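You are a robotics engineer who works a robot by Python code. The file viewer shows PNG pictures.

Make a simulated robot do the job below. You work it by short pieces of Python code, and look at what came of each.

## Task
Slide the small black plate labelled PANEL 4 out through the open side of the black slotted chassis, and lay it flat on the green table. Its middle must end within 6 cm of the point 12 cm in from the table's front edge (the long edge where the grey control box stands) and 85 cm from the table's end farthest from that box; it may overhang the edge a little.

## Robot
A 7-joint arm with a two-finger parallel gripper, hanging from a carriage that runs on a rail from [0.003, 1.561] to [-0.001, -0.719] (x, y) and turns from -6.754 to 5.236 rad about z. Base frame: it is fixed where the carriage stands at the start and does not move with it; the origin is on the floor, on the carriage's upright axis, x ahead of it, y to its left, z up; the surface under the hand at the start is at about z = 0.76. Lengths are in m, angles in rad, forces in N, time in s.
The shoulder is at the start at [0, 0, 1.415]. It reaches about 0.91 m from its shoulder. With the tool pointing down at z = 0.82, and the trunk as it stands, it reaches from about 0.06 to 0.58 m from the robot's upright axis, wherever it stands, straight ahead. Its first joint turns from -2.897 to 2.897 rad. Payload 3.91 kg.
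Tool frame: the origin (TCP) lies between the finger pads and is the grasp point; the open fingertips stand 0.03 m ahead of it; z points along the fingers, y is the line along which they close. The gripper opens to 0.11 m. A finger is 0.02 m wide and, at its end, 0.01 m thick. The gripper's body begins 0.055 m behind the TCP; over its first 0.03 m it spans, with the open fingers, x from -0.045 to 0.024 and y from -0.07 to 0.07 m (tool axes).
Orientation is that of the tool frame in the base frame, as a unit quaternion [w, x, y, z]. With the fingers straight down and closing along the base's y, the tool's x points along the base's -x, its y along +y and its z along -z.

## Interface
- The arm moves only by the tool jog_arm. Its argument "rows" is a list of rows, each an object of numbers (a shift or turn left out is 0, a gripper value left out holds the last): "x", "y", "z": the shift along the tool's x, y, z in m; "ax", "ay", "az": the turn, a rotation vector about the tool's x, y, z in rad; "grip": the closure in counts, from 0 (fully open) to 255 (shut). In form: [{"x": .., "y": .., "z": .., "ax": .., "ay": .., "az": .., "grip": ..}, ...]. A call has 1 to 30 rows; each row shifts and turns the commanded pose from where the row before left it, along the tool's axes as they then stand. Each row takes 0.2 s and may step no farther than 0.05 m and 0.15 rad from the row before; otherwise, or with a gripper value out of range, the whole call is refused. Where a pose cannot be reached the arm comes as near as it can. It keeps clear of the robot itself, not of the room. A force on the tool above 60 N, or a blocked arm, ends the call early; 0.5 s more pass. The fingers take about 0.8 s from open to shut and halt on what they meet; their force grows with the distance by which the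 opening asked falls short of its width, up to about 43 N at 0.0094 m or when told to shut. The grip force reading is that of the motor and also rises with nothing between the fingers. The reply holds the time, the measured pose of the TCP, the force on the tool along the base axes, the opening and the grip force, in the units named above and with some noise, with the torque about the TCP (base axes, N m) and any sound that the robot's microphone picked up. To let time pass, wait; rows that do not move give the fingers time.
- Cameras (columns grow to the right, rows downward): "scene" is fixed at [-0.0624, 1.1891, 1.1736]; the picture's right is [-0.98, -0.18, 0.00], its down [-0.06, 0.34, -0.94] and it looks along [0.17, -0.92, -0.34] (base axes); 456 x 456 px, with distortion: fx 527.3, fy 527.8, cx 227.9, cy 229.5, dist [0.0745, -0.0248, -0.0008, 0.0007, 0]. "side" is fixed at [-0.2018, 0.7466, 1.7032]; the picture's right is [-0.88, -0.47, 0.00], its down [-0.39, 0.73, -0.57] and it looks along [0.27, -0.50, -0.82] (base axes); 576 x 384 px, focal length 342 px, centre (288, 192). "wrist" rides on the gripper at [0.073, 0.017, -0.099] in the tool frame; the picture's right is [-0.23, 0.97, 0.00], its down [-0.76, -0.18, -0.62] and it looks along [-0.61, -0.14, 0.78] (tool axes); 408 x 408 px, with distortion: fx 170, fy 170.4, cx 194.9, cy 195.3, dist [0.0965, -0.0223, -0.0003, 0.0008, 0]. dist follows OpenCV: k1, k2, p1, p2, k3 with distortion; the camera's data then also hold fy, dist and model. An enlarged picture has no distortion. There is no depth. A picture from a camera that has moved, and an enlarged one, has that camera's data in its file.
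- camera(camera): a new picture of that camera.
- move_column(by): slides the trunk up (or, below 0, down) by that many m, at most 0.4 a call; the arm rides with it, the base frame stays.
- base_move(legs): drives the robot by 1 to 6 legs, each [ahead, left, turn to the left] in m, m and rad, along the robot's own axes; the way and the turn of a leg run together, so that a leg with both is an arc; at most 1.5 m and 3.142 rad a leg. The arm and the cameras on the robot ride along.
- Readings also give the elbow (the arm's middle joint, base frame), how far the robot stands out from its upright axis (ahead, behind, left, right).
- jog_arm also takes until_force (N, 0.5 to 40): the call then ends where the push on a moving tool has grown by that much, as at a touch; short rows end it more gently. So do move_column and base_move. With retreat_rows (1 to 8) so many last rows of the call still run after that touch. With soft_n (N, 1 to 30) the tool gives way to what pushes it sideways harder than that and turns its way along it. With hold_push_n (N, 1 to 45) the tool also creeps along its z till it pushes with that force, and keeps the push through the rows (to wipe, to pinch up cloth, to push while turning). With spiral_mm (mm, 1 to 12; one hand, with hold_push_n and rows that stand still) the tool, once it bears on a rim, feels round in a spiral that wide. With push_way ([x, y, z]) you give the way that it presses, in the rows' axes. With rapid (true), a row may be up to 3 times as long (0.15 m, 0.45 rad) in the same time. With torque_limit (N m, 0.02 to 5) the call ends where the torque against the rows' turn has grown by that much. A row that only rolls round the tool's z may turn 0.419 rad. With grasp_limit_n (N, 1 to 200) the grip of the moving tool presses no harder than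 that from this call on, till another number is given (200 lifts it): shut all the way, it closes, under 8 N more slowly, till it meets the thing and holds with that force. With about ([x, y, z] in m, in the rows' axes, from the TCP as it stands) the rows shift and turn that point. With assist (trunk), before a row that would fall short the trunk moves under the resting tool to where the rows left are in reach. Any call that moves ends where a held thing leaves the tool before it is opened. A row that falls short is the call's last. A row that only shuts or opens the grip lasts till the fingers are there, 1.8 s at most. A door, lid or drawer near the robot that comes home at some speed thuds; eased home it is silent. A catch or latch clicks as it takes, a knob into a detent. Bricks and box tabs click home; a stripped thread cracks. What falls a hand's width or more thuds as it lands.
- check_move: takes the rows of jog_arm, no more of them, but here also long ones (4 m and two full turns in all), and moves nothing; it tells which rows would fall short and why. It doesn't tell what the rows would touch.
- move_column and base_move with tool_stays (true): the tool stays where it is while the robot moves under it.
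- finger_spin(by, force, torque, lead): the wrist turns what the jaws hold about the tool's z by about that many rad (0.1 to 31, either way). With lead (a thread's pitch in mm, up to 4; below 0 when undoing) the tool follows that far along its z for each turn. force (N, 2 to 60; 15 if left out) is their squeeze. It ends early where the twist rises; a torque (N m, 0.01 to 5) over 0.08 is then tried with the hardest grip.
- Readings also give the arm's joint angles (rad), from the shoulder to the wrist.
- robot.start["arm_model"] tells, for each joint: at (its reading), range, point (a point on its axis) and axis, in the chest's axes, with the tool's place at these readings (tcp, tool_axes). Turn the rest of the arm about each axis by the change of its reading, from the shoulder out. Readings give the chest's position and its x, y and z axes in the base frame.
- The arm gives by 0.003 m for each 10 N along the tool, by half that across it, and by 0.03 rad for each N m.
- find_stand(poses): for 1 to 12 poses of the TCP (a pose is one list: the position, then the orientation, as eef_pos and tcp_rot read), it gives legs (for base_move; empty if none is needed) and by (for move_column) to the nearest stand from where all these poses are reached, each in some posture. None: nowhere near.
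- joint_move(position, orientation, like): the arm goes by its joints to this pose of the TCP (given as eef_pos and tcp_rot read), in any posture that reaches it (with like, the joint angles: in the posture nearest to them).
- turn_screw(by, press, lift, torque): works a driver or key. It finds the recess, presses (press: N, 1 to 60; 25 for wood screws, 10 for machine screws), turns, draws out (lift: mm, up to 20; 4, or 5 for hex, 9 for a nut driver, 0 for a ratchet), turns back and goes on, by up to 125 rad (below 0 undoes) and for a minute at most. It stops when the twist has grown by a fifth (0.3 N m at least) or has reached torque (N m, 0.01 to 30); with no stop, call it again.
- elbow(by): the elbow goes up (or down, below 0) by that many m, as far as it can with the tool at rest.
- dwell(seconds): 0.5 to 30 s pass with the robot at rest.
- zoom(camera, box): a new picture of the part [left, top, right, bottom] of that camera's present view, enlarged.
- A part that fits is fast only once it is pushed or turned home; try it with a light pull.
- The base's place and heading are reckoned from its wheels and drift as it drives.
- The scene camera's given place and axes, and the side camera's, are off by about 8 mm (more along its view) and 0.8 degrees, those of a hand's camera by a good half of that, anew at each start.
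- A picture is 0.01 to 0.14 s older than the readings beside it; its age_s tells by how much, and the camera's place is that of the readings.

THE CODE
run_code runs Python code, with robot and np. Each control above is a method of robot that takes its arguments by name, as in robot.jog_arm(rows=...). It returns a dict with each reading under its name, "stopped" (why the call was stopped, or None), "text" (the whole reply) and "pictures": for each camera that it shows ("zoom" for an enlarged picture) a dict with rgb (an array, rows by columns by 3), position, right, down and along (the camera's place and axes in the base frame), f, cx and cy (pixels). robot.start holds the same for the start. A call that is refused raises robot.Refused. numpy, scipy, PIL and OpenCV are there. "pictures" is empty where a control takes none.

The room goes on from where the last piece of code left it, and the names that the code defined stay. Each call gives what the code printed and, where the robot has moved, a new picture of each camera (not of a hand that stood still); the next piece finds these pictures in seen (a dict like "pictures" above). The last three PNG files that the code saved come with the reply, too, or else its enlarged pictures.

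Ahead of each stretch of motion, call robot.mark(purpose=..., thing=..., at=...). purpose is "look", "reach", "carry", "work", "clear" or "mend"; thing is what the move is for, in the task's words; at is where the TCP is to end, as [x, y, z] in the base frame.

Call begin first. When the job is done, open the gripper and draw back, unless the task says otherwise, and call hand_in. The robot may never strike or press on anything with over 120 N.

Request:
begin()

```text
The code runs in /workdir/runs/start0.
t: 0.0
eef_pos: [0.29, 0.392, 0.993]
tcp_rot: [0.0, 0.0, 1.0, 0.0]
force: [-0.8, 1.1, -0.2]
moment: [-0.02, -0.02, 0.0]
width: 0.1099
gripper_force: 0.1
joint angles: [-0.853, 0.349, -0.101, 1.634, 0.038, -1.981, 0.963]
elbow: [0.0986, 0.1202, 1.0936]
trunk travel left (down, up): [-0.338, 0.242]
robot x, y, heading: [-0.0011, 0.0004, -0.002]
stands out: [0.344, 0.1, 0.461, 0.1]
chest position: [0.0003, 0.0009, 1.4146]
chest axes: [[1.0, 0.0, 0.0], [0.0, 1.0, 0.0], [0.0, 0.0, 1.0]]
at 0 s; pictures: scene, wrist, side
```

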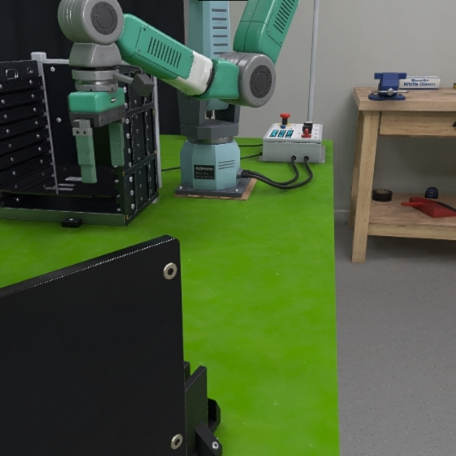

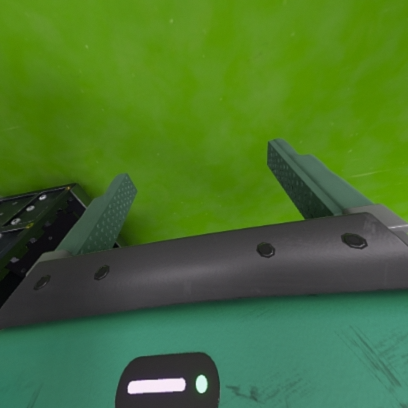

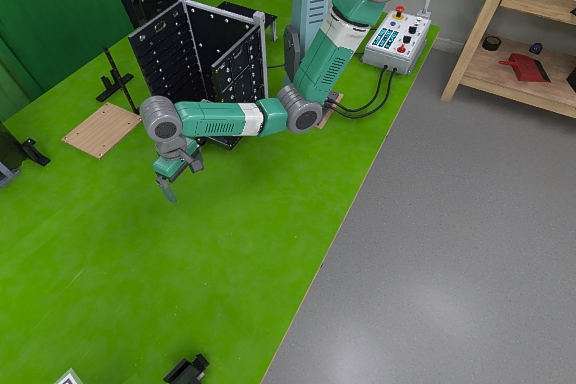

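```python
import cv2
from PIL import Image
print(robot.start.keys())
print(robot.start['arm_model'])
for k,v in robot.start['pictures'].items():
    print(k,{a:b for a,b in v.items() if a!='rgb'})
z1=robot.zoom(camera='scene',box=[0,40,190,230])
z2=robot.zoom(camera='side',box=[110,0,290,160])
print(z1['text'])
for z in (z1,z2):
    v=z['pictures']['zoom'];print(v['rgb'].shape,{a:b for a,b in v.items() if a!='rgb'})
```

```text
dict_keys(['stopped', 'text', 't', 'eef_pos', 'tcp_rot', 'force', 'moment', 'width', 'gripper_force', 'joint angles', 'elbow', 'trunk travel left (down, up)', 'robot x, y, heading', 'stands out', 'chest position', 'chest axes', 'pictures', 'arm_model'])
{'at': [-0.85277, 0.34872, -0.10105, 1.6338, 0.0377, -1.98077, 0.96255], 'range': [[-2.86234, 2.86234], [-1.15192, 2.16421], [-2.56563, 2.56563], [0.03491, 2.56563], [-2.86234, 2.86234], [-2.00713, 2.00713], [-3.00197, 3.00197]], 'point': [[0.0, 0.0, 0.1028], [0.0, 0.0, 0.0], [0.024, 0.0275, -0.1002], [0.1002, 0.1204, -0.3214], [0.1676, 0.2148, -0.3119], [0.2903, 0.3912, -0.2186], [0.2903, 0.3912, -0.2886]], 'axis': [[0.0, 0.0, -1.0], [0.7532, -0.6578, 0.0], [0.2248, 0.2573, -0.9398], [0.8117, -0.5831, 0.0345], [0.5239, 0.7529, 0.3984], [0.8209, -0.5711, -0.0002], [-0.0002, 0.0, -1.0]], 'slides': [False, False, False, False, False, False, False], 'tcp': [0.2902, 0.3912, -0.4236], 'tool_axes': [[-1.0, -0.0003, 0.0002], [-0.0003, 1.0, 0.0], [-0.0002, 0.0, -1.0]]}
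scene {'position': array([-0.0624,  1.1891,  1.1736]), 'right': array([-0.9834, -0.1813,  0.    ]), 'down': array([-0.0625,  0.3392, -0.9386]), 'along': array([ 0.1701, -0.9231, -0.3449]), 'f': 527.3, 'cx': 227.9, 'cy': 229.5, 'fy': 527.8, 'dist': array([ 0.0745, -0.0248, -0.0008,  0.0007,  0.    ]), 'model': 'radial', 'age_s': 0.105}
wrist {'position': array([0.217 , 0.4081, 1.091 ]), 'right': array([ 2.247e-01,  9.744e-01, -1.000e-04]), 'down': array([ 0.7633, -0.176 ,  0.6216]), 'along': array([ 0.6058, -0.1397, -0.7833]), 'f': 170.0, 'cx': 194.9, 'cy': 195.3, 'fy': 170.4, 'dist': array([ 0.0965, -0.0223, -0.0003,  0.0008,  0.    ]), 'model': 'radial', 'age_s': 0.123}
side {'position': array([-0.2018,  0.7466,  1.7032]), 'right': array([-0.8836, -0.4682,  0.    ]), 'down': array([-0.3855,  0.7275, -0.5675]), 'along': array([ 0.2657, -0.5015, -0.8233]), 'f': 342.0, 'cx': 288.0, 'cy': 192.0, 'age_s': 0.128}
2.43 times; it has an f, cx and cy of its own
(456, 456, 3) {'position': array([-0.0624,  1.1891,  1.1736]), 'right': array([-0.9834, -0.1813,  0.    ]), 'down': array([-0.0625,  0.3392, -0.9386]), 'along': array([ 0.1701, -0.9231, -0.3449]), 'f': 1279.2, 'cx': 546.7, 'cy': 454.5, 'age_s': 0.105}
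(384, 576, 3) {'position': array([-0.2018,  0.7466,  1.7032]), 'right': array([-0.8836, -0.4682,  0.    ]), 'down': array([-0.3855,  0.7275, -0.5675]), 'along': array([ 0.2657, -0.5015, -0.8233]), 'f': 820.9, 'cx': 499.2, 'cy': 460.8, 'age_s': 0.128}
at 0 s; pictures: 002_zoom.png, 003_zoom.png
```

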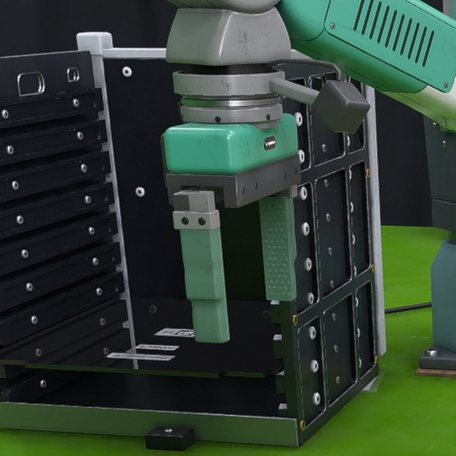

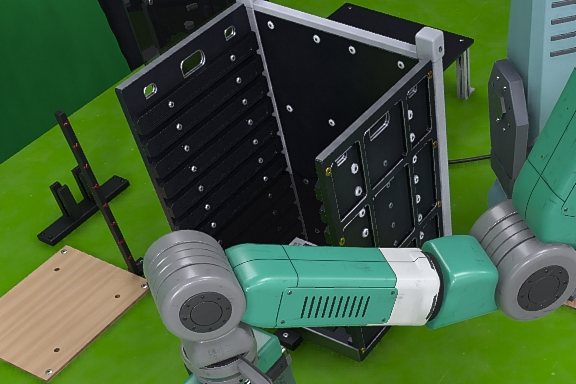

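```python
def save(z,name,s=2):
    v=z['pictures']['zoom'] if 'pictures' in z else z
    im=Image.fromarray(v['rgb']); im=im.resize((im.width*s,im.height*s),Image.LANCZOS); im.save(name); return v
def saveg(v,name,s=2,g=0.6):
    a=(255*(v['rgb']/255.)**g).astype(np.uint8)
    im=Image.fromarray(a); im=im.resize((im.width*s,im.height*s),Image.LANCZOS); im.save(name); return v
za=robot.zoom(camera='scene',box=[0,155,76,231])['pictures']['zoom']
zb=robot.zoom(camera='scene',box=[70,155,146,231])['pictures']['zoom']
zc=robot.zoom(camera='scene',box=[0,50,180,230])['pictures']['zoom']
saveg(za,'a.png');saveg(zb,'b.png');saveg(zc,'c.png')
for v in (za,zb,zc): print({a:b for a,b in v.items() if a in('f','cx','cy')})
```

```text
{'f': 3185.9, 'cx': 1364.0, 'cy': 446.3}
{'f': 3175.9, 'cx': 946.7, 'cy': 446.8}
{'f': 1349.5, 'cx': 577.0, 'cy': 454.5}
at 0 s; pictures: a.png, b.png, c.png
```

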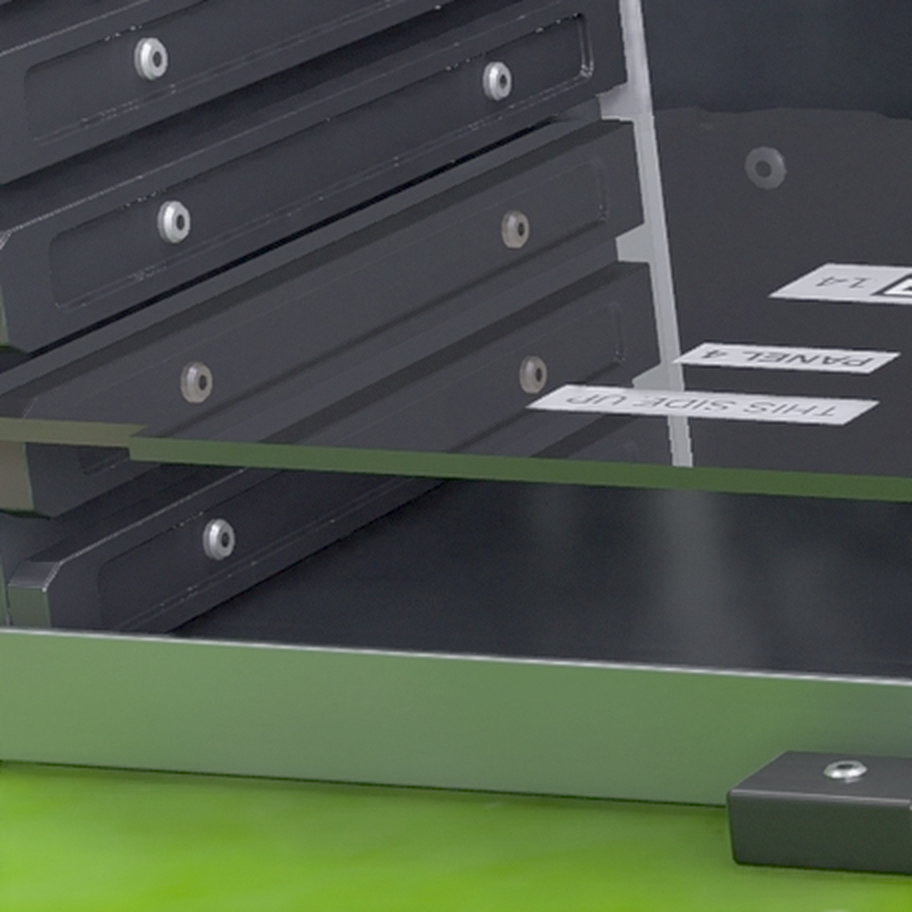

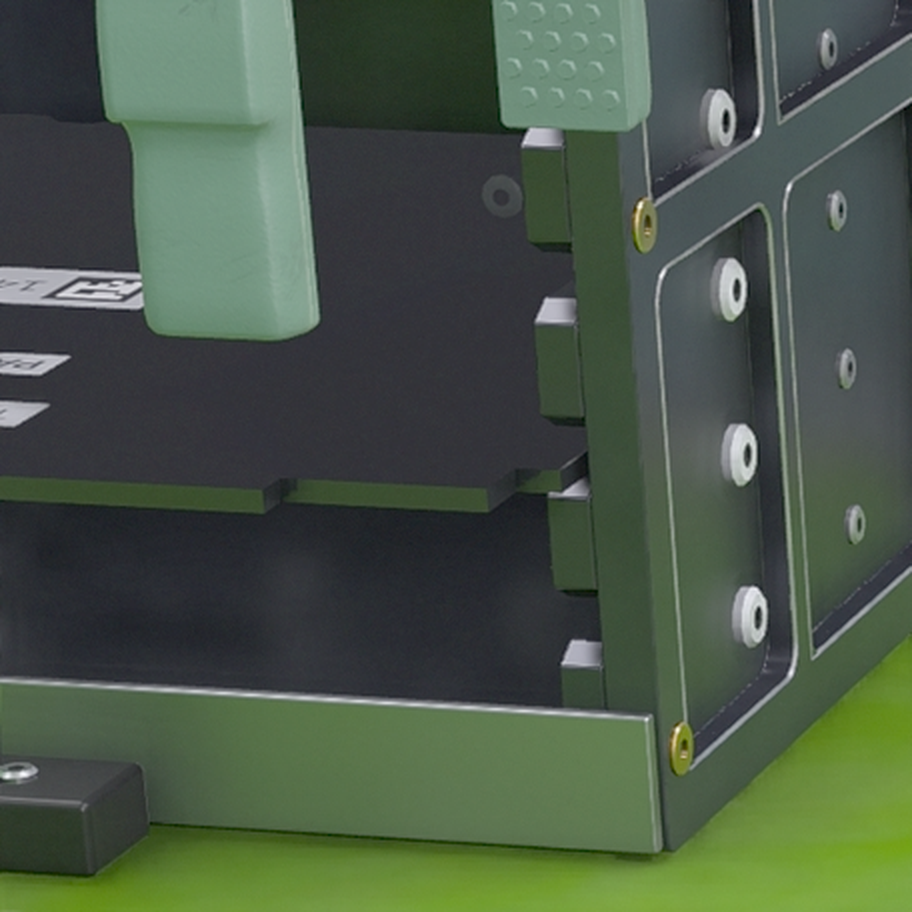

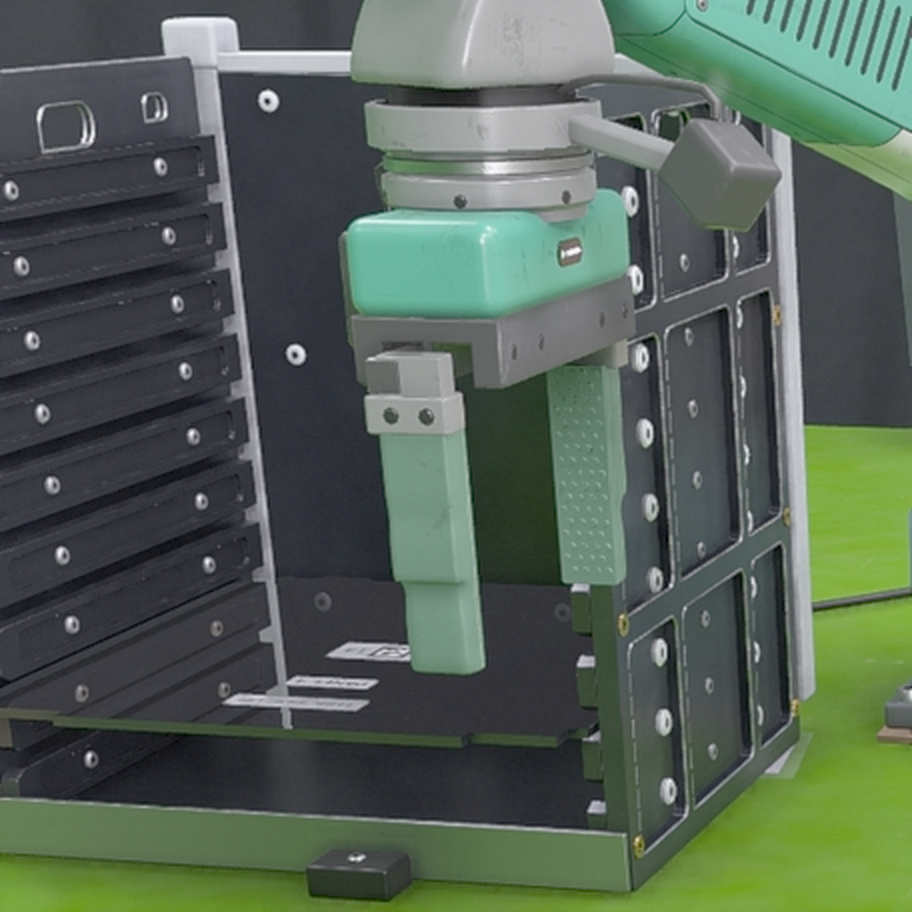

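```python
def ray(v,u,w):
    if 'dist' in v:
        K=np.array([[v['f'],0,v['cx']],[0,v.get('fy',v['f']),v['cy']],[0,0,1]])
        p=cv2.undistortPoints(np.array([[[u,w]]],float),K,np.array(v['dist']))[0,0]
    else: p=[(u-v['cx'])/v['f'],(w-v['cy'])/v['f']]
    d=np.array(v['along'])+p[0]*np.array(v['right'])+p[1]*np.array(v['down'])
    return np.array(v['position']),d/np.linalg.norm(d)
def onz(v,u,w,z):
    o,d=ray(v,u,w); return o+d*(z-o[2])/d[2]
def tri(*obs):
    A=np.zeros((3,3));b=np.zeros(3);R=[]
    for v,u,w in obs:
        o,d=ray(v,u,w);P=np.eye(3)-np.outer(d,d);A+=P;b+=P@o;R.append((P,o))
    x=np.linalg.solve(A,b)
    return x,[round(float(np.linalg.norm(P@(x-o))),4) for P,o in R]
def proj(v,p):
    q=np.array(p)-v['position'];x=q@v['right']/(q@v['along']);y=q@v['down']/(q@v['along'])
    if 'dist' in v:
        k1,k2,p1,p2,k3=v['dist'];r=x*x+y*y;s=1+k1*r+k2*r*r
        x,y=x*s+2*p1*x*y+p2*(r+2*x*x),y*s+p1*(r+2*y*y)+2*p2*x*y
    return np.array([v['cx']+v['f']*x,v['cy']+v.get('fy',v['f'])*y])
np.set_printoptions(precision=4,suppress=True)
S0=robot.start['pictures']
sa=robot.zoom(camera='side',box=[180,96,276,160])['pictures']['zoom']
sb=robot.zoom(camera='side',box=[120,0,270,100])['pictures']['zoom']
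sc=robot.zoom(camera='side',box=[340,0,490,100])['pictures']['zoom']
saveg(sa,'a.png');saveg(sb,'b.png');saveg(sc,'c.png')
print(onz(zb,332,425,0.76),onz(za,0,381,0.76),onz(z2['pictures']['zoom'],363,360,0.76))
for p in [(262,383),(322,264),(386,137),(439,27)]: print(onz(S0['side'],*p,0.76))
for p in [(339,455),(336,300),(332,141)]: print(onz(S0['scene'],*p,0.76))
```

```text
[0.3786 0.1011 0.76  ] [0.69   0.1065 0.76  ] [0.3735 0.1044 0.76  ]
[-0.1045  0.6973  0.76  ]
[-0.1051  0.3515  0.76  ]
[-0.1058 -0.2232  0.76  ]
[-0.0961 -1.0715  0.76  ]
[-0.0961  0.7321  0.76  ]
[-0.0966  0.3835  0.76  ]
[-0.0899 -1.0396  0.76  ]
at 0 s; pictures: a.png, b.png, c.png
```

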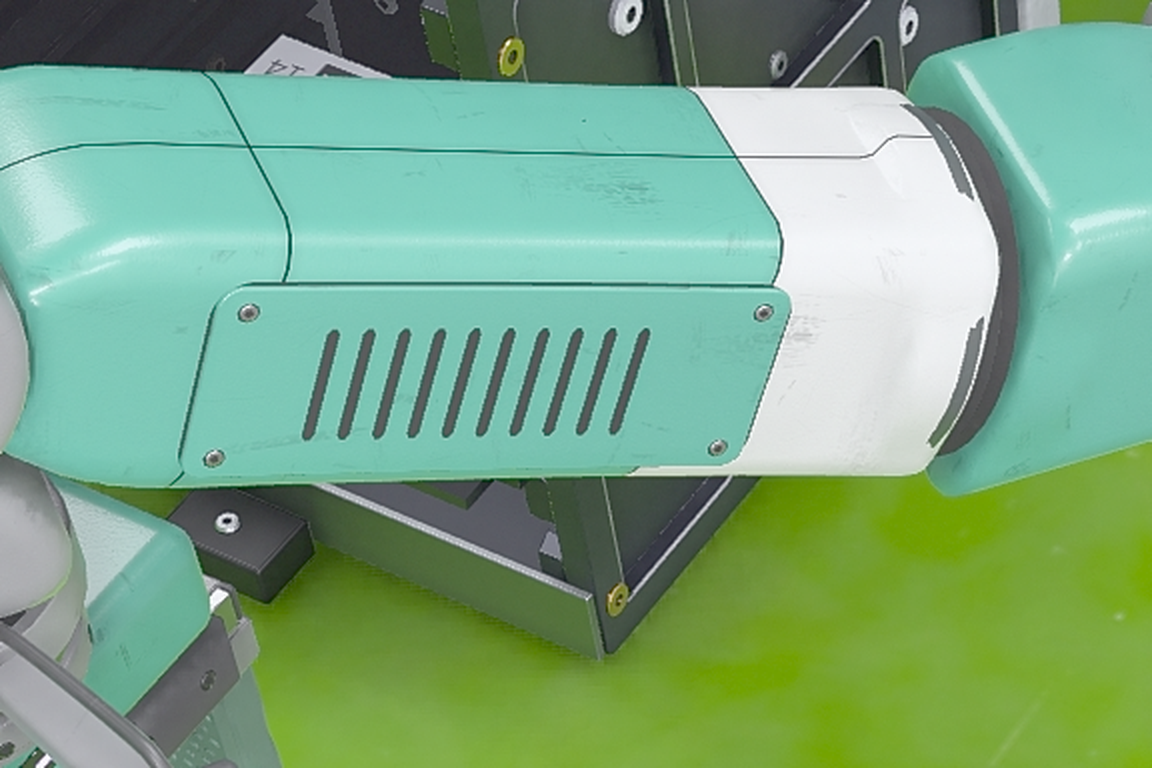

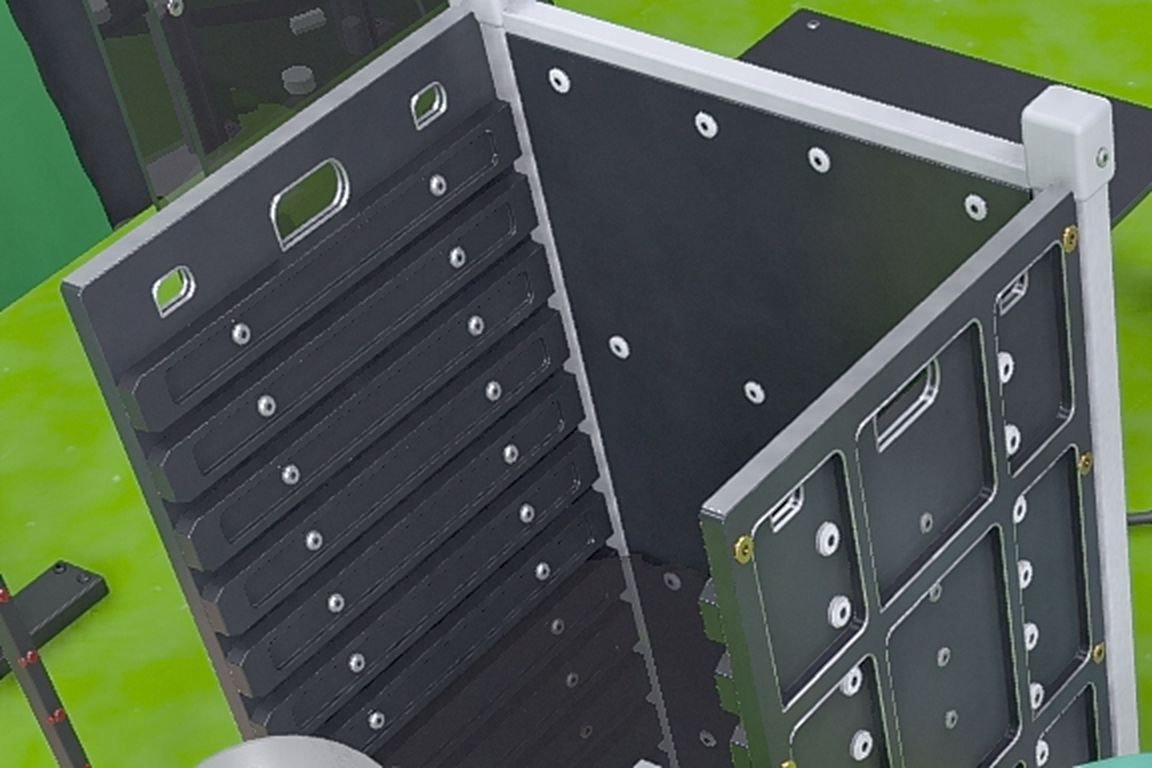

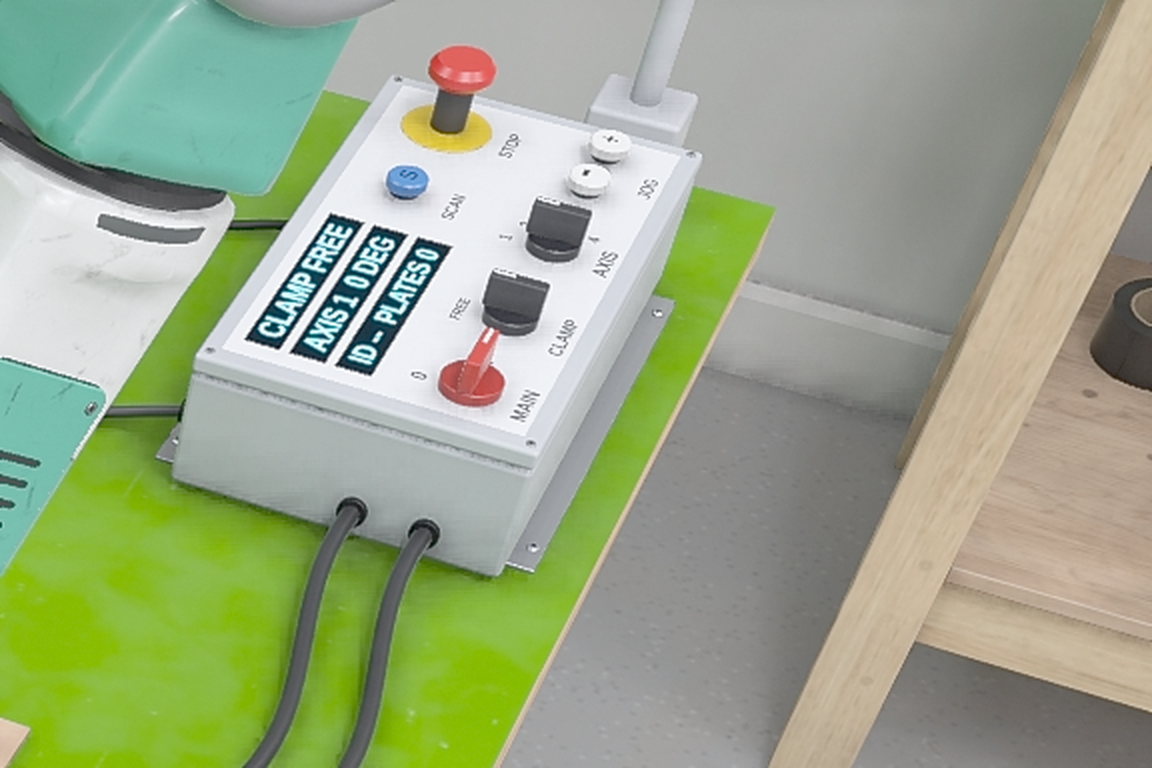

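```python
sd=robot.zoom(camera='side',box=[0,224,240,384])['pictures']['zoom']
se=robot.zoom(camera='side',box=[130,140,226,204])['pictures']['zoom']
zd=robot.zoom(camera='scene',box=[0,220,236,456])['pictures']['zoom']
saveg(sd,'a.png');saveg(se,'b.png');saveg(zd,'c.png')
h=lambda v,u,w:(v,(u+.5)/2-.5,(w+.5)/2-.5)
print('gold low front',tri(h(zb,682,748),h(sa,617,599)))
print('gold mid front',tri(h(zb,645,225),h(sa,511,57)))
print('stop screw',tri(h(za,845,769),h(sa,228,521)))
print('corner',tri(h(zb,662,851),h(sa,603,658)))
print('back screw',tri(h(zc,268,100),h(sb,559,80)))
print('back screw2',tri(h(zc,295,354),h(sb,619,347)))
print('rail screw',tri(h(zc,161,166),h(sb,438,185)))
print('rail screw',tri(h(zc,11,189),h(sb,241,334)))
print('rail screw 7b',tri(h(za,497,81),h(sb,543,571)))
print('rail screw 7f',tri(h(za,174,222),h(sb,377,720)))
print('gold back',tri(h(zc,777,315),h(sb,1085,462)))
print('gold back',tri(h(zc,787,517),h(sb,1098,652)))
print('label corner',tri(h(za,829,264),h(sa,282,36)))
```

```text
gold low front (array([0.3723, 0.1018, 0.7811]), [0.001, 0.001])
gold mid front (array([ 0.4378, -0.0025,  0.8665]), [0.0242, 0.0242])
stop screw (array([0.4963, 0.1288, 0.7782]), [0.0004, 0.0004])
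corner (array([0.3738, 0.1117, 0.7635]), [0.0011, 0.0011])
back screw (array([ 0.6473, -0.1503,  1.0854]), [0.0005, 0.0005])
back screw2 (array([ 0.6463, -0.1483,  0.9563]), [0.0008, 0.0008])
rail screw (array([ 0.6784, -0.092 ,  1.0571]), [0.0001, 0.0001])
rail screw (array([0.677 , 0.0417, 1.0582]), [0.0003, 0.0003])
rail screw 7b (array([ 0.6772, -0.0897,  0.8544]), [0.0004, 0.0004])
rail screw 7f (array([0.6761, 0.0433, 0.8555]), [0.0002, 0.0002])
gold back (array([ 0.3756, -0.1408,  0.984 ]), [0.0016, 0.0016])
gold back (array([ 0.3749, -0.1392,  0.881 ]), [0.0015, 0.0015])
label corner (array([ 0.5596, -0.0075,  0.839 ]), [0.0004, 0.0004])
at 0 s; pictures: a.png, b.png, c.png
```

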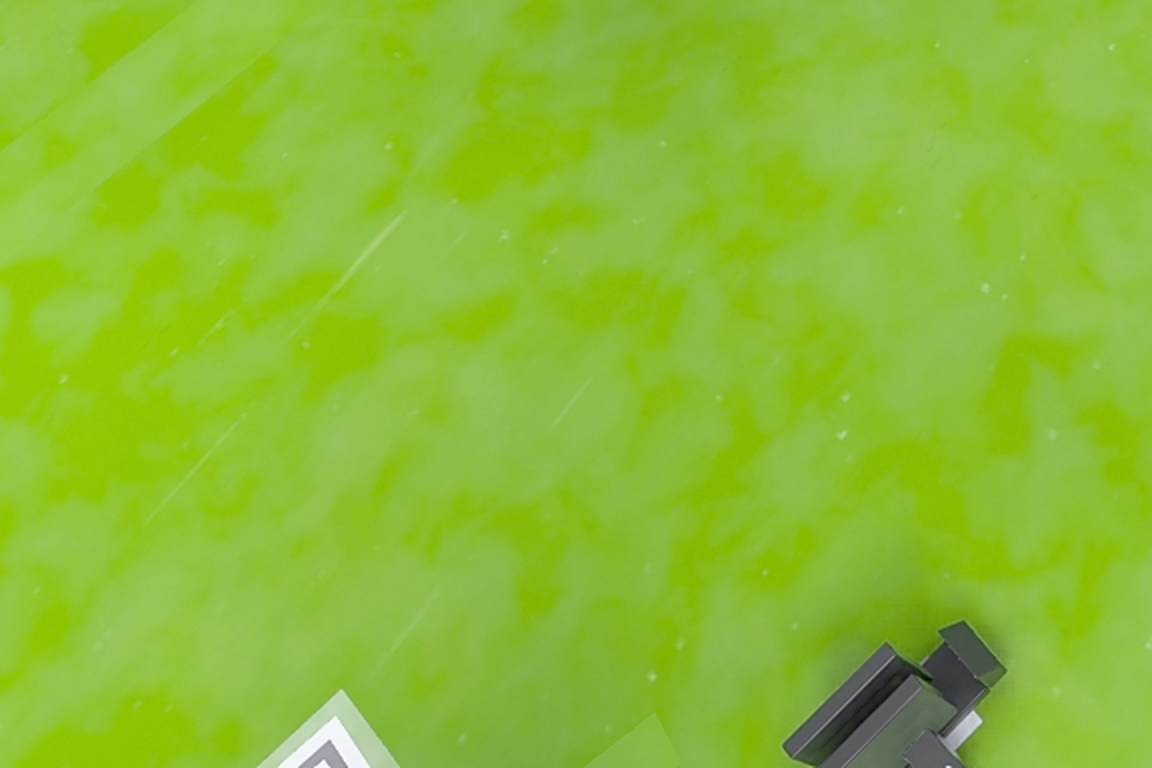

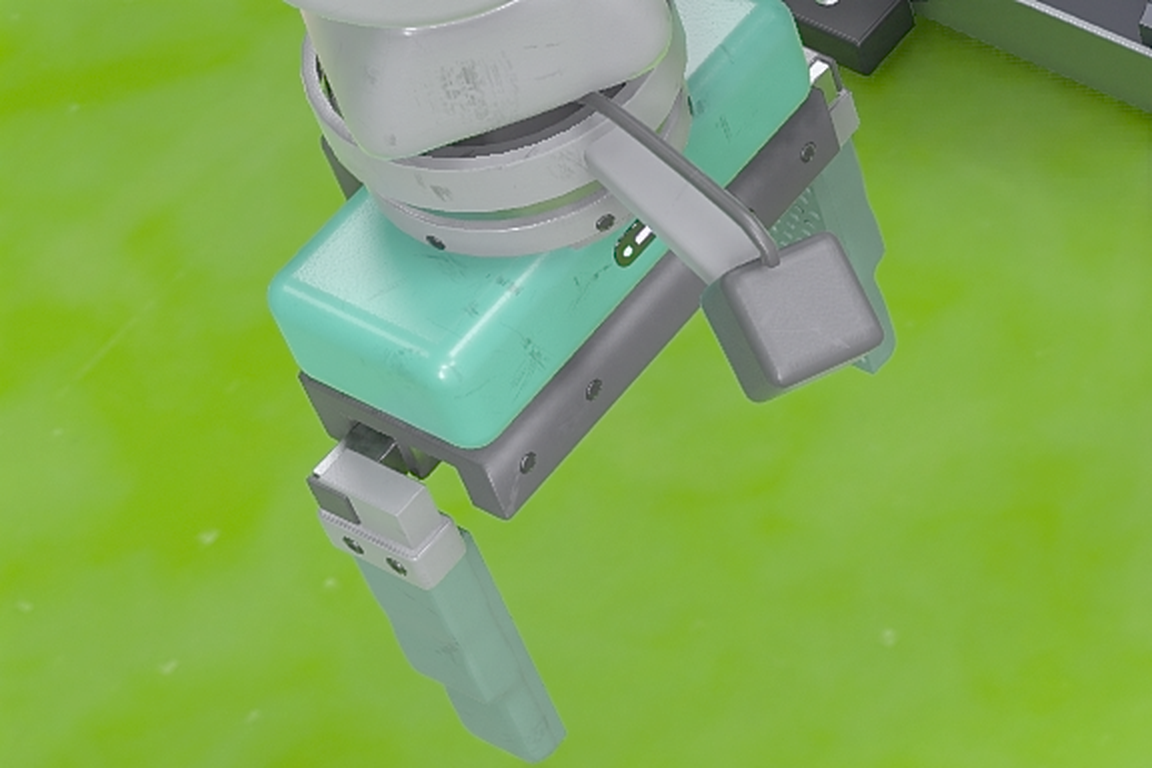

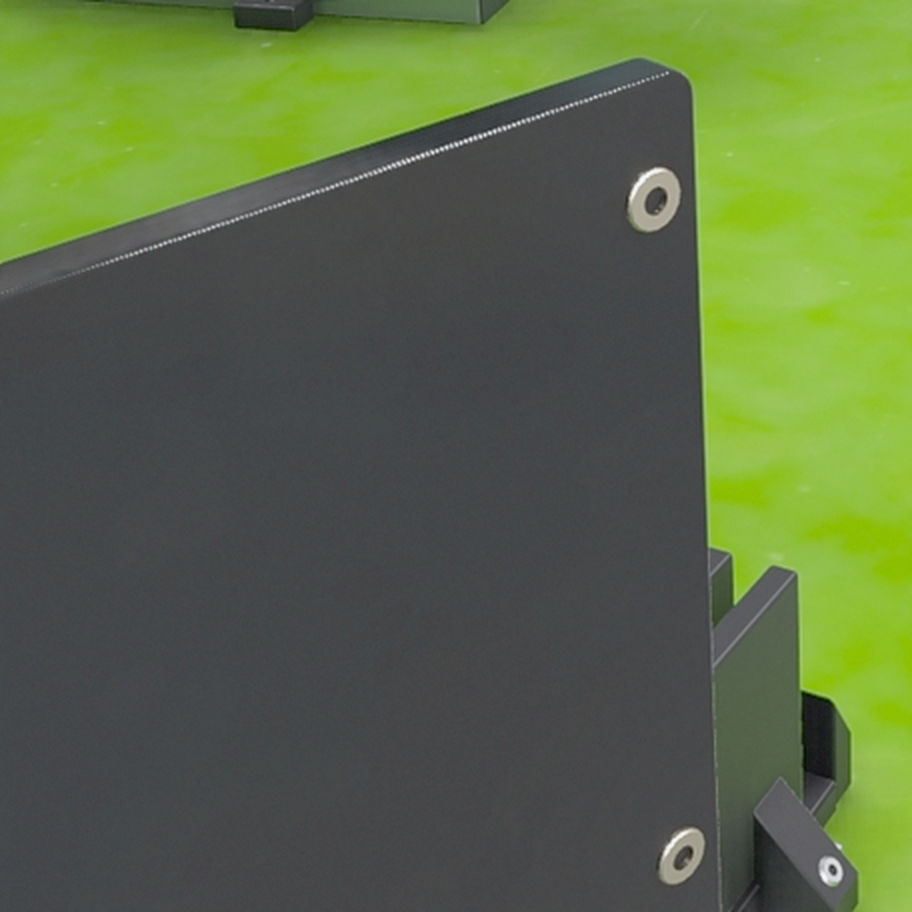

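```python
print('holder tip',tri(h(zd,797,572),h(sd,922,685)))
print('holder tip2',tri(h(zd,732,553),h(sd,895,653)))
print('holder foot',tri(h(zd,833,700),h(sd,964,620)), onz(*h(sd,1005,670),0.76))
def ony(v,u,w,y):
    o,d=ray(v,u,w); return o+d*(y-o[1])/d[1]
for zt in (0.835,0.839):
  print(zt)
  for v,u,w in [(za,0,420),(za,131,436),(za,500,458),(za,911,478),(zb,264,489),(zb,298,478),(zb,489,488),(zb,516,469),(zb,561,470),(za,660,108),(za,910,117),(zb,520,132),(za,528,406),(za,845,424)]:
    print((u,w),onz(*h(v,u,w),zt))
print('gold mid',ony(*h(zb,645,225),0.1018))
print('lip top',ony(*h(zb,655,716),0.1117),'rail',ony(*h(zb,590,502),0.107),ony(*h(zb,550,502),0.107))
# finger screws
print(tri(h(zc,390,415),h(se,353,544)),tri(h(zc,427,416),h(se,397,564)))
print('tip',tri(h(zc,484,668),h(se,566,738)))
for p in [(0.28,0.447,0.963),(0.28,0.457,0.963),(0.30,0.457,0.963),(0.28,0.337,0.963),(0.30,0.337,0.963)]:
    print(p,proj(zb,p)*2,proj(se,p)*2)
```

```text
holder tip (array([0.0397, 0.7476, 0.8596]), [0.0012, 0.0012])
holder tip2 (array([0.0586, 0.7427, 0.8598]), [0.0009, 0.0009])
holder foot (array([0.0469, 0.714 , 0.7967]), [0.0083, 0.0083]) [0.033  0.7219 0.76  ]
0.835
(0, 420) [0.6707 0.1179 0.835 ]
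(131, 436) [0.6396 0.1235 0.835 ]
(500, 458) [0.5626 0.1245 0.835 ]
(911, 478) [0.4802 0.1229 0.835 ]
(264, 489) [0.4442 0.1221 0.835 ]
(298, 478) [0.4409 0.1141 0.835 ]
(489, 488) [0.403  0.1139 0.835 ]
(516, 469) [0.4029 0.101  0.835 ]
(561, 470) [0.3943 0.1001 0.835 ]
(660, 108) [ 0.6717 -0.1491  0.835 ]
(910, 117) [ 0.6107 -0.1512  0.835 ]
(520, 132) [ 0.5066 -0.1587  0.835 ]
(528, 406) [0.5754 0.0903 0.835 ]
(845, 424) [0.509  0.0909 0.835 ]
0.839
(0, 420) [0.662  0.1306 0.839 ]
(131, 436) [0.6313 0.1361 0.839 ]
(500, 458) [0.5552 0.1371 0.839 ]
(911, 478) [0.4738 0.1355 0.839 ]
(264, 489) [0.4382 0.1347 0.839 ]
(298, 478) [0.435  0.1268 0.839 ]
(489, 488) [0.3975 0.1266 0.839 ]
(516, 469) [0.3974 0.1139 0.839 ]
(561, 470) [0.3889 0.113  0.839 ]
(660, 108) [ 0.6631 -0.1333  0.839 ]
(910, 117) [ 0.6028 -0.1353  0.839 ]
(520, 132) [ 0.4998 -0.1427  0.839 ]
(528, 406) [0.5678 0.1033 0.839 ]
(845, 424) [0.5022 0.1039 0.839 ]
gold mid [0.3734 0.1018 0.8838]
lip top [0.3743 0.1117 0.7911] rail [0.3861 0.107  0.8312] [0.394  0.107  0.8307]
(array([0.2923, 0.4694, 1.0404]), [0.0001, 0.0001]) (array([0.2812, 0.4691, 1.0404]), [0.0002, 0.0002])
tip (array([0.2763, 0.4558, 0.9629]), [0.0003, 0.0003])
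(0.28, 0.447, 0.963) [319.4959 306.2187] [576.1591 699.6942]
(0.28, 0.457, 0.963) [287.2098 326.2058] [546.8886 733.9535]
(0.3, 0.457, 0.963) [139.7396 318.7874] [473.2782 697.658 ]
(0.28, 0.337, 0.963) [631.7627 112.906 ] [877.5838 346.8963]
(0.3, 0.337, 0.963) [500.7592 107.168 ] [806.7921 315.0739]
at 0 s; pictures: none, as the robot has not moved
```

```python
from scipy.spatial.transform import Rotation as Rot, Slerp
def q2R(q): return Rot.from_quat([q[1],q[2],q[3],q[0]]).as_matrix()
def R2q(R):
    q=Rot.from_matrix(R).as_quat(); return [float(q[3]),float(q[0]),float(q[1]),float(q[2])]
Rg=np.array([[-1,0,0],[0,0,-1],[0,-1,0]],float).T
Rz=lambda a:Rot.from_rotvec([0,0,a]).as_matrix()
Rp=Rz(np.pi/2)@Rg
print(np.linalg.det(Rg))
G=[[0.536,0.2,0.835]+R2q(Rg),[0.536,0.115,0.835]+R2q(Rg),[0.536,0.42,0.835]+R2q(Rg)]
P=[[-0.135,0.54,0.765]+R2q(Rp),[-0.2,0.54,0.765]+R2q(Rp)]
for ps in (G[:2],G,P,G+P): print(robot.find_stand(poses=ps)['text'])
print('body corner',tri(h(zc,503,388),h(se,508,519)))
print('back edge',onz(S0['side'],3,122,.76),onz(*h(sb,0,311),.76),onz(*h(sb,155,206),.76))
print('near corner',onz(*h(sc,775,208),.76),onz(*h(sc,330,91),.76))
for p in [(50,161),(43,167),(20,172),(0,188),(72,368),(100,158)]: print(p,onz(S0['side'],*p,.76))
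sf=robot.zoom(camera='side',box=[0,100,150,200])['pictures']['zoom']
ze=robot.zoom(camera='scene',box=[270,110,346,186])['pictures']['zoom']
saveg(sf,'a.png');saveg(ze,'b.png')
```

```text
1.0
legs: [[0.0006, 0.2981, 0.0]]
by: -0.3
legs: [[0.0007, 0.3731, 0.0]]
by: -0.3
legs: [[0.0007, 0.3731, 0.0]]
by: -0.3
legs: [[0.0007, 0.3731, 0.0]]
by: -0.3
body corner (array([0.2648, 0.4527, 1.0462]), [0.0002, 0.0002])
back edge [1.24   0.3995 0.76  ] [ 1.2344 -0.233   0.76  ] [ 1.2307 -0.3708  0.76  ]
near corner [-0.1043 -1.0755  0.76  ] [ 0.2005 -1.079   0.76  ]
(50, 161) [0.917  0.4513 0.76  ]
(43, 167) [0.9164 0.4821 0.76  ]
(20, 172) [0.9689 0.5351 0.76  ]
(0, 188) [0.9697 0.6129 0.76  ]
(72, 368) [0.3271 0.8892 0.76  ]
(100, 158) [0.7695 0.3574 0.76  ]
at 0 s; pictures: scene, wrist, side, a.png, b.png
```

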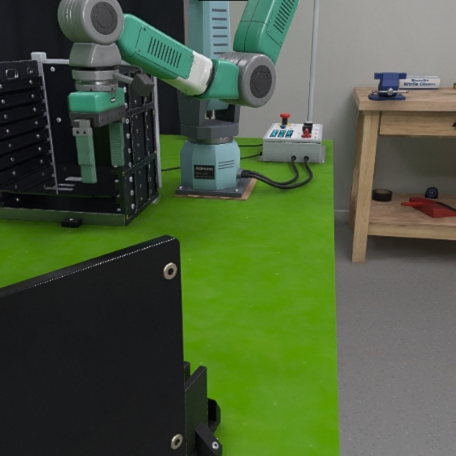

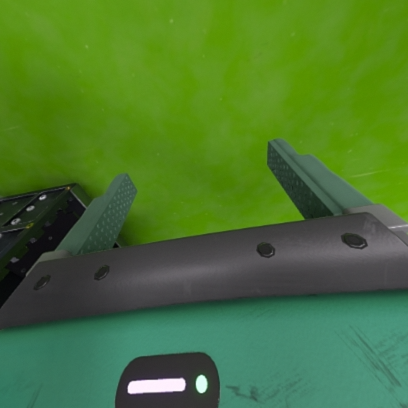

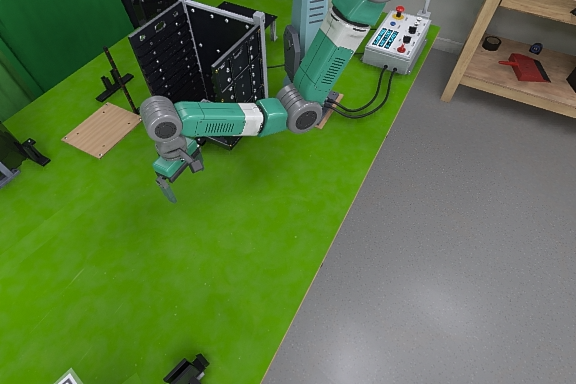

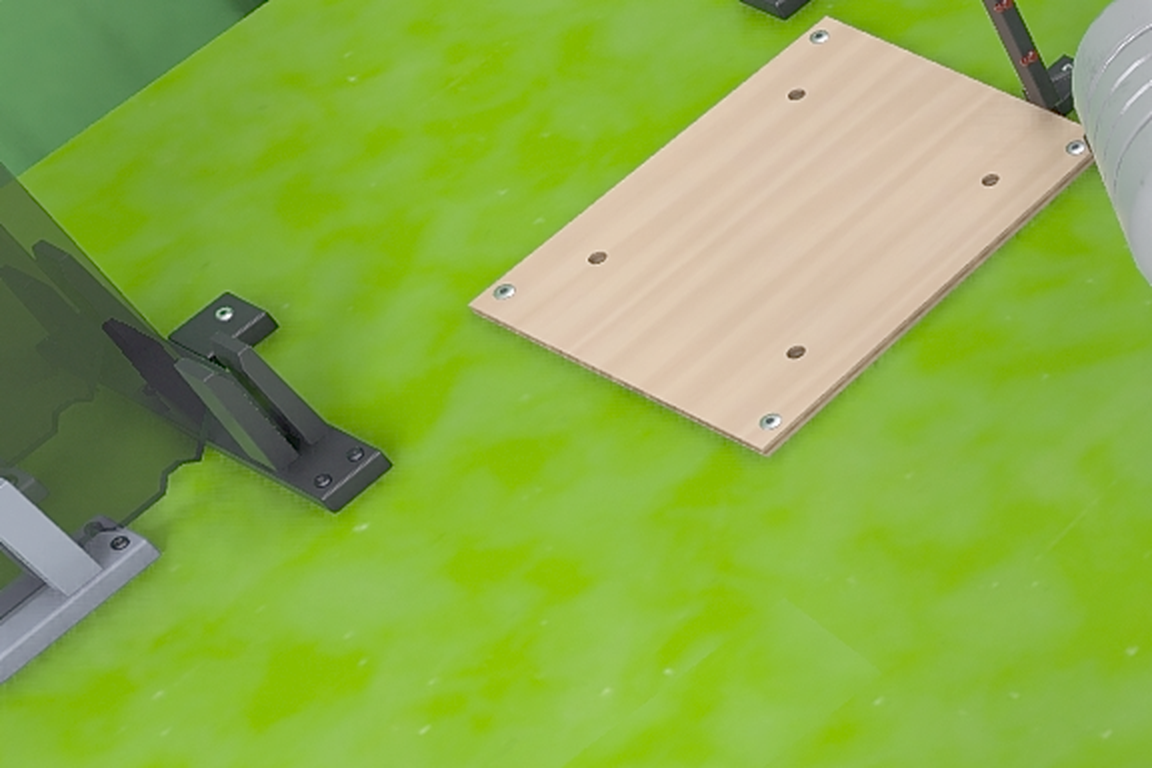

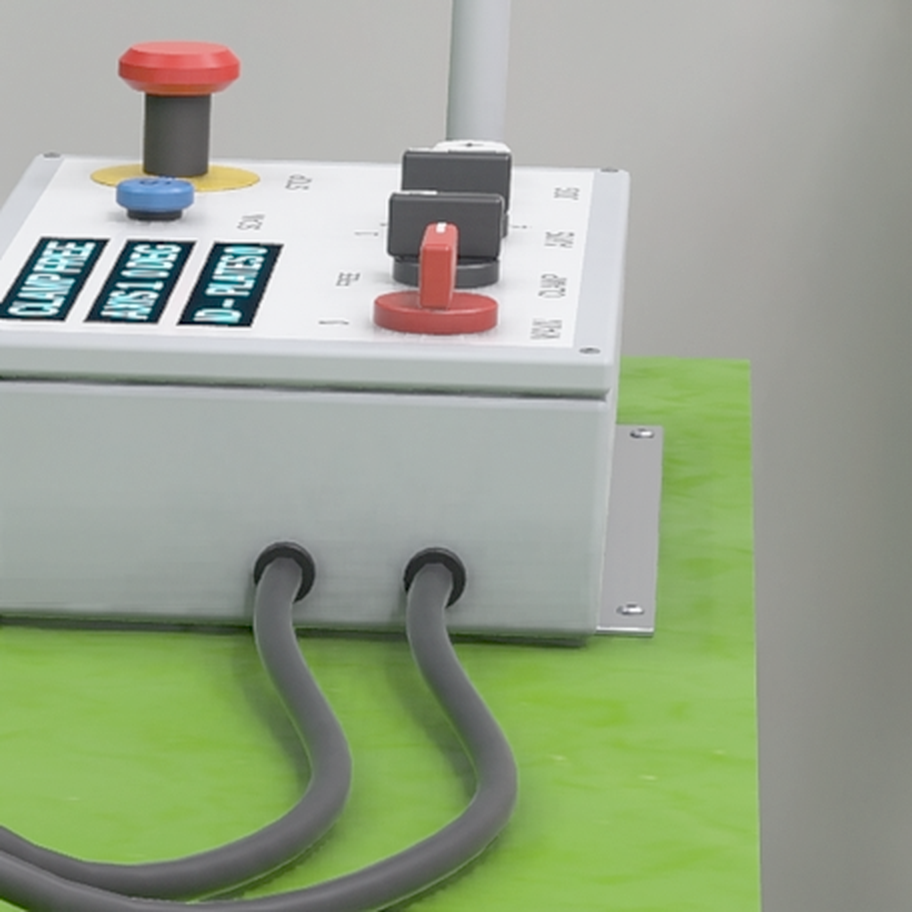

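```python
M=robot.start['arm_model']
q0=np.array(M['at']);PT=np.array(M['point']);AX=np.array(M['axis']);AX/=np.linalg.norm(AX,axis=1)[:,None];LIM=np.array(M['range'])
def fk(q,chest,hd=0):
    R=Rz(hd);t=np.array(chest,float);ps=[];ax=[]
    for i in range(7):
        p=R@PT[i]+t;a=R@AX[i];ps.append(p);ax.append(a)
        D=Rot.from_rotvec(a*(q[i]-q0[i])).as_matrix();R=D@R;t=D@(t-p)+p
    return R@np.array(M['tcp'])+t,R@np.array(M['tool_axes']).T,np.array(ps),np.array(ax)
def ik(q,p,R,chest,hd=0,n=60):
    q=np.array(q,float)
    for _ in range(n):
        pp,RR,ps,ax=fk(q,chest,hd)
        e=np.r_[p-pp,0.3*Rot.from_matrix(R@RR.T).as_rotvec()]
        if np.linalg.norm(e)<1e-5:break
        J=np.vstack([np.cross(ax,pp-ps).T,0.3*ax.T])
        dq=J.T@np.linalg.solve(J@J.T+1e-4*np.eye(6),e)
        q=np.clip(q+dq*min(1,0.2/np.abs(dq).max()),LIM[:,0],LIM[:,1])
    return q,np.linalg.norm(e),ps[3]
def seg(p0,R0,p1,R1,n):
    s=Slerp([0,1],Rot.from_matrix([R0,R1]))
    return [(np.array(p0)+(np.array(p1)-np.array(p0))*t,s(t).as_matrix()) for t in np.arange(1,n+1)/n]
def sim(q,path,chest,hd=0,every=3):
    for i,(p,R) in enumerate(path):
        q,e,el=ik(q,p,R,chest,hd)
        if i%every==every-1 or i==len(path)-1: print(np.round(p,3),np.round(q,2),round(e,4),np.round(el,3))
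    return q
hd=-1.15;yc=0.42
p,R,_,_=fk(q0,[0,yc,1.415],hd);print(p)
q=sim(q0,seg(p,R,[0.536,0.21,1.085],Rg,15),[0,yc,1.415],hd)
print('grasp');q=sim(q,seg([0.536,0.21,0.835],Rg,[0.536,0.115,0.835],Rg,3),[0,yc,1.165],hd)
print('pull');q=sim(q,seg([0.536,0.115,0.835],Rg,[0.536,0.42,0.835],Rg,9),[0,yc,1.165],hd)
def carry(c0,c1,n,off=0.12):
    out=[]
    for t in np.arange(1,n+1)/n:
        R=Rz(np.pi/2*min(1,t/0.8))@Rg;c=np.array(c0)+(np.array(c1)-np.array(c0))*t
        out.append((c-off*R[:,2],R))
    return out
print('carry');q2=sim(q,carry([0.536,0.3,0.935],[0,0.54,0.80],24),[0,yc,1.265],hd)
print('down');q2=sim(q2,seg([-0.12,0.54,0.765],Rp,[-0.2,0.54,0.765],Rp,6),[0,yc,1.265],hd)
```

```text
[0.4756 0.3149 0.9914]
[0.488 0.294 1.01 ] [-0.98  0.45 -0.05  1.5  -0.32 -2.01  0.71] 0.0153 [0.187 0.39  1.112]
[0.5   0.273 1.029] [-1.12  0.52  0.04  1.36 -0.71 -2.    0.45] 0.0 [0.208 0.412 1.124]
[0.512 0.252 1.048] [-1.07  0.54 -0.12  1.24 -0.94 -1.94  0.28] 0.0 [0.215 0.407 1.129]
[0.524 0.231 1.066] [-1.    0.53 -0.26  1.16 -1.17 -1.84  0.13] 0.0 [0.209 0.399 1.126]
[0.536 0.21  1.085] [-0.91  0.48 -0.38  1.14 -1.4  -1.67 -0.02] 0.0 [0.192 0.387 1.115]
grasp
[0.536 0.115 0.835] [-0.76  0.51 -0.35  1.09 -1.4  -1.49 -0.  ] 0.0 [0.193 0.355 0.871]
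pull
[0.536 0.217 0.835] [-0.92  0.48 -0.38  1.14 -1.4  -1.68 -0.02] 0.0 [0.192 0.389 0.865]
[0.536 0.318 0.835] [-1.1   0.52 -0.41  1.09 -1.37 -1.88  0.  ] 0.0 [0.206 0.425 0.873]
[0.536 0.42  0.835] [-1.39  0.61 -0.25  0.91 -1.4  -2.01  0.07] 0.0009 [0.225 0.485 0.895]
carry
[0.44  0.446 0.918] [-1.37  0.2  -0.37  1.48 -1.53 -1.91 -0.1 ] 0.0 [0.1   0.456 0.924]
[0.345 0.466 0.901] [-1.4  -0.15 -0.43  1.79 -1.65 -1.75 -0.09] 0.0 [-0.022  0.431  0.908]
[0.254 0.479 0.884] [-1.51 -0.47 -0.44  1.97 -1.76 -1.59  0.03] 0.0 [-0.127  0.39   0.932]
[0.168 0.487 0.868] [-1.68 -0.72 -0.45  2.02 -1.88 -1.53  0.21] 0.0 [-0.189  0.329  0.975]
[0.088 0.49  0.851] [-1.84 -0.88 -0.49  1.97 -1.99 -1.53  0.39] 0.0 [-0.207  0.271  1.014]
[0.015 0.492 0.834] [-1.98 -0.97 -0.56  1.86 -2.11 -1.56  0.53] 0.0 [-0.2    0.231  1.037]
[-0.053  0.51   0.817] [-1.94 -0.94 -0.7   1.67 -2.19 -1.65  0.59] 0.0 [-0.207  0.244  1.033]
[-0.12  0.54  0.8 ] [-1.77 -0.89 -0.88  1.42 -2.24 -1.79  0.64] 0.0 [-0.229  0.292  1.022]
down
[-0.16   0.54   0.765] [-1.63 -0.84 -0.96  1.14 -2.23 -1.89  0.78] 0.0 [-0.236  0.333  1.011]
[-0.2    0.54   0.765] [-1.52 -0.85 -1.04  0.97 -2.25 -1.98  0.85] 0.0 [-0.248  0.358  1.015]
at 0 s; pictures: none, as the robot has not moved
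```

```python
def show(r):
    print({k:r[k] for k in ['stopped','t','eef_pos','tcp_rot','force','moment','width','gripper_force','joint angles','elbow','robot x, y, heading','chest position'] if k in r})
def arcleg(r,y,hd):
    x0,y0,h0=r['robot x, y, heading'];th=hd-h0
    d=np.array([0.00175*(y-y0),y-y0,0]);v=Rz(-(h0+th/2))@d*((th/2)/np.sin(th/2))
    return [float(v[0]),float(v[1]),float(th)]
robot.mark(purpose='reach',thing='small black plate labelled PANEL 4',at=[0.54,0.115,0.835])
r=robot.base_move(legs=[arcleg(robot.start,0.18,-0.45)])
print(r['text'])
if r['stopped'] is None and abs(r['robot x, y, heading'][1]-0.18)<0.025 and abs(r['robot x, y, heading'][2]+0.45)<0.06:
    r=robot.base_move(legs=[arcleg(r,0.47,-1.25)])
    print(r['text'])
```

```text
t: 1.8
eef_pos: [0.4289, 0.4135, 0.9914]
tcp_rot: [0.0, 0.216, 0.976, 0.0]
force: [-0.4, 0.3, 0.2]
moment: [0.01, -0.04, -0.01]
width: 0.1099
gripper_force: 0.0
joint angles: [-0.853, 0.349, -0.101, 1.634, 0.038, -1.981, 0.963]
elbow: [0.1427, 0.25, 1.0916]
trunk travel left (down, up): [-0.338, 0.242]
robot x, y, heading: [-0.0018, 0.184, -0.432]
stands out: [0.344, 0.1, 0.461, 0.1]
chest position: [-0.0002, 0.1815, 1.4143]
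chest axes: [[0.9062, -0.4228, 0.0], [0.4228, 0.9062, 0.0], [0.0, 0.0, 1.0]]
t: 4.4
eef_pos: [0.4629, 0.324, 0.9915]
tcp_rot: [0.0, 0.586, 0.81, 0.0]
force: [0.0, -0.7, 0.3]
moment: [0.0, 0.01, -0.01]
width: 0.1099
gripper_force: 0.0
joint angles: [-0.853, 0.349, -0.101, 1.634, 0.038, -1.981, 0.963]
elbow: [0.1468, 0.4175, 1.0932]
trunk travel left (down, up): [-0.338, 0.242]
robot x, y, heading: [0.0017, 0.4791, -1.256]
stands out: [0.344, 0.1, 0.461, 0.1]
chest position: [0.0014, 0.4759, 1.4162]
chest axes: [[0.314, -0.9494, 0.0], [0.9494, 0.314, -0.0001], [0.0001, 0.0, 1.0]]
at 4 s; pictures: scene, wrist, side
```

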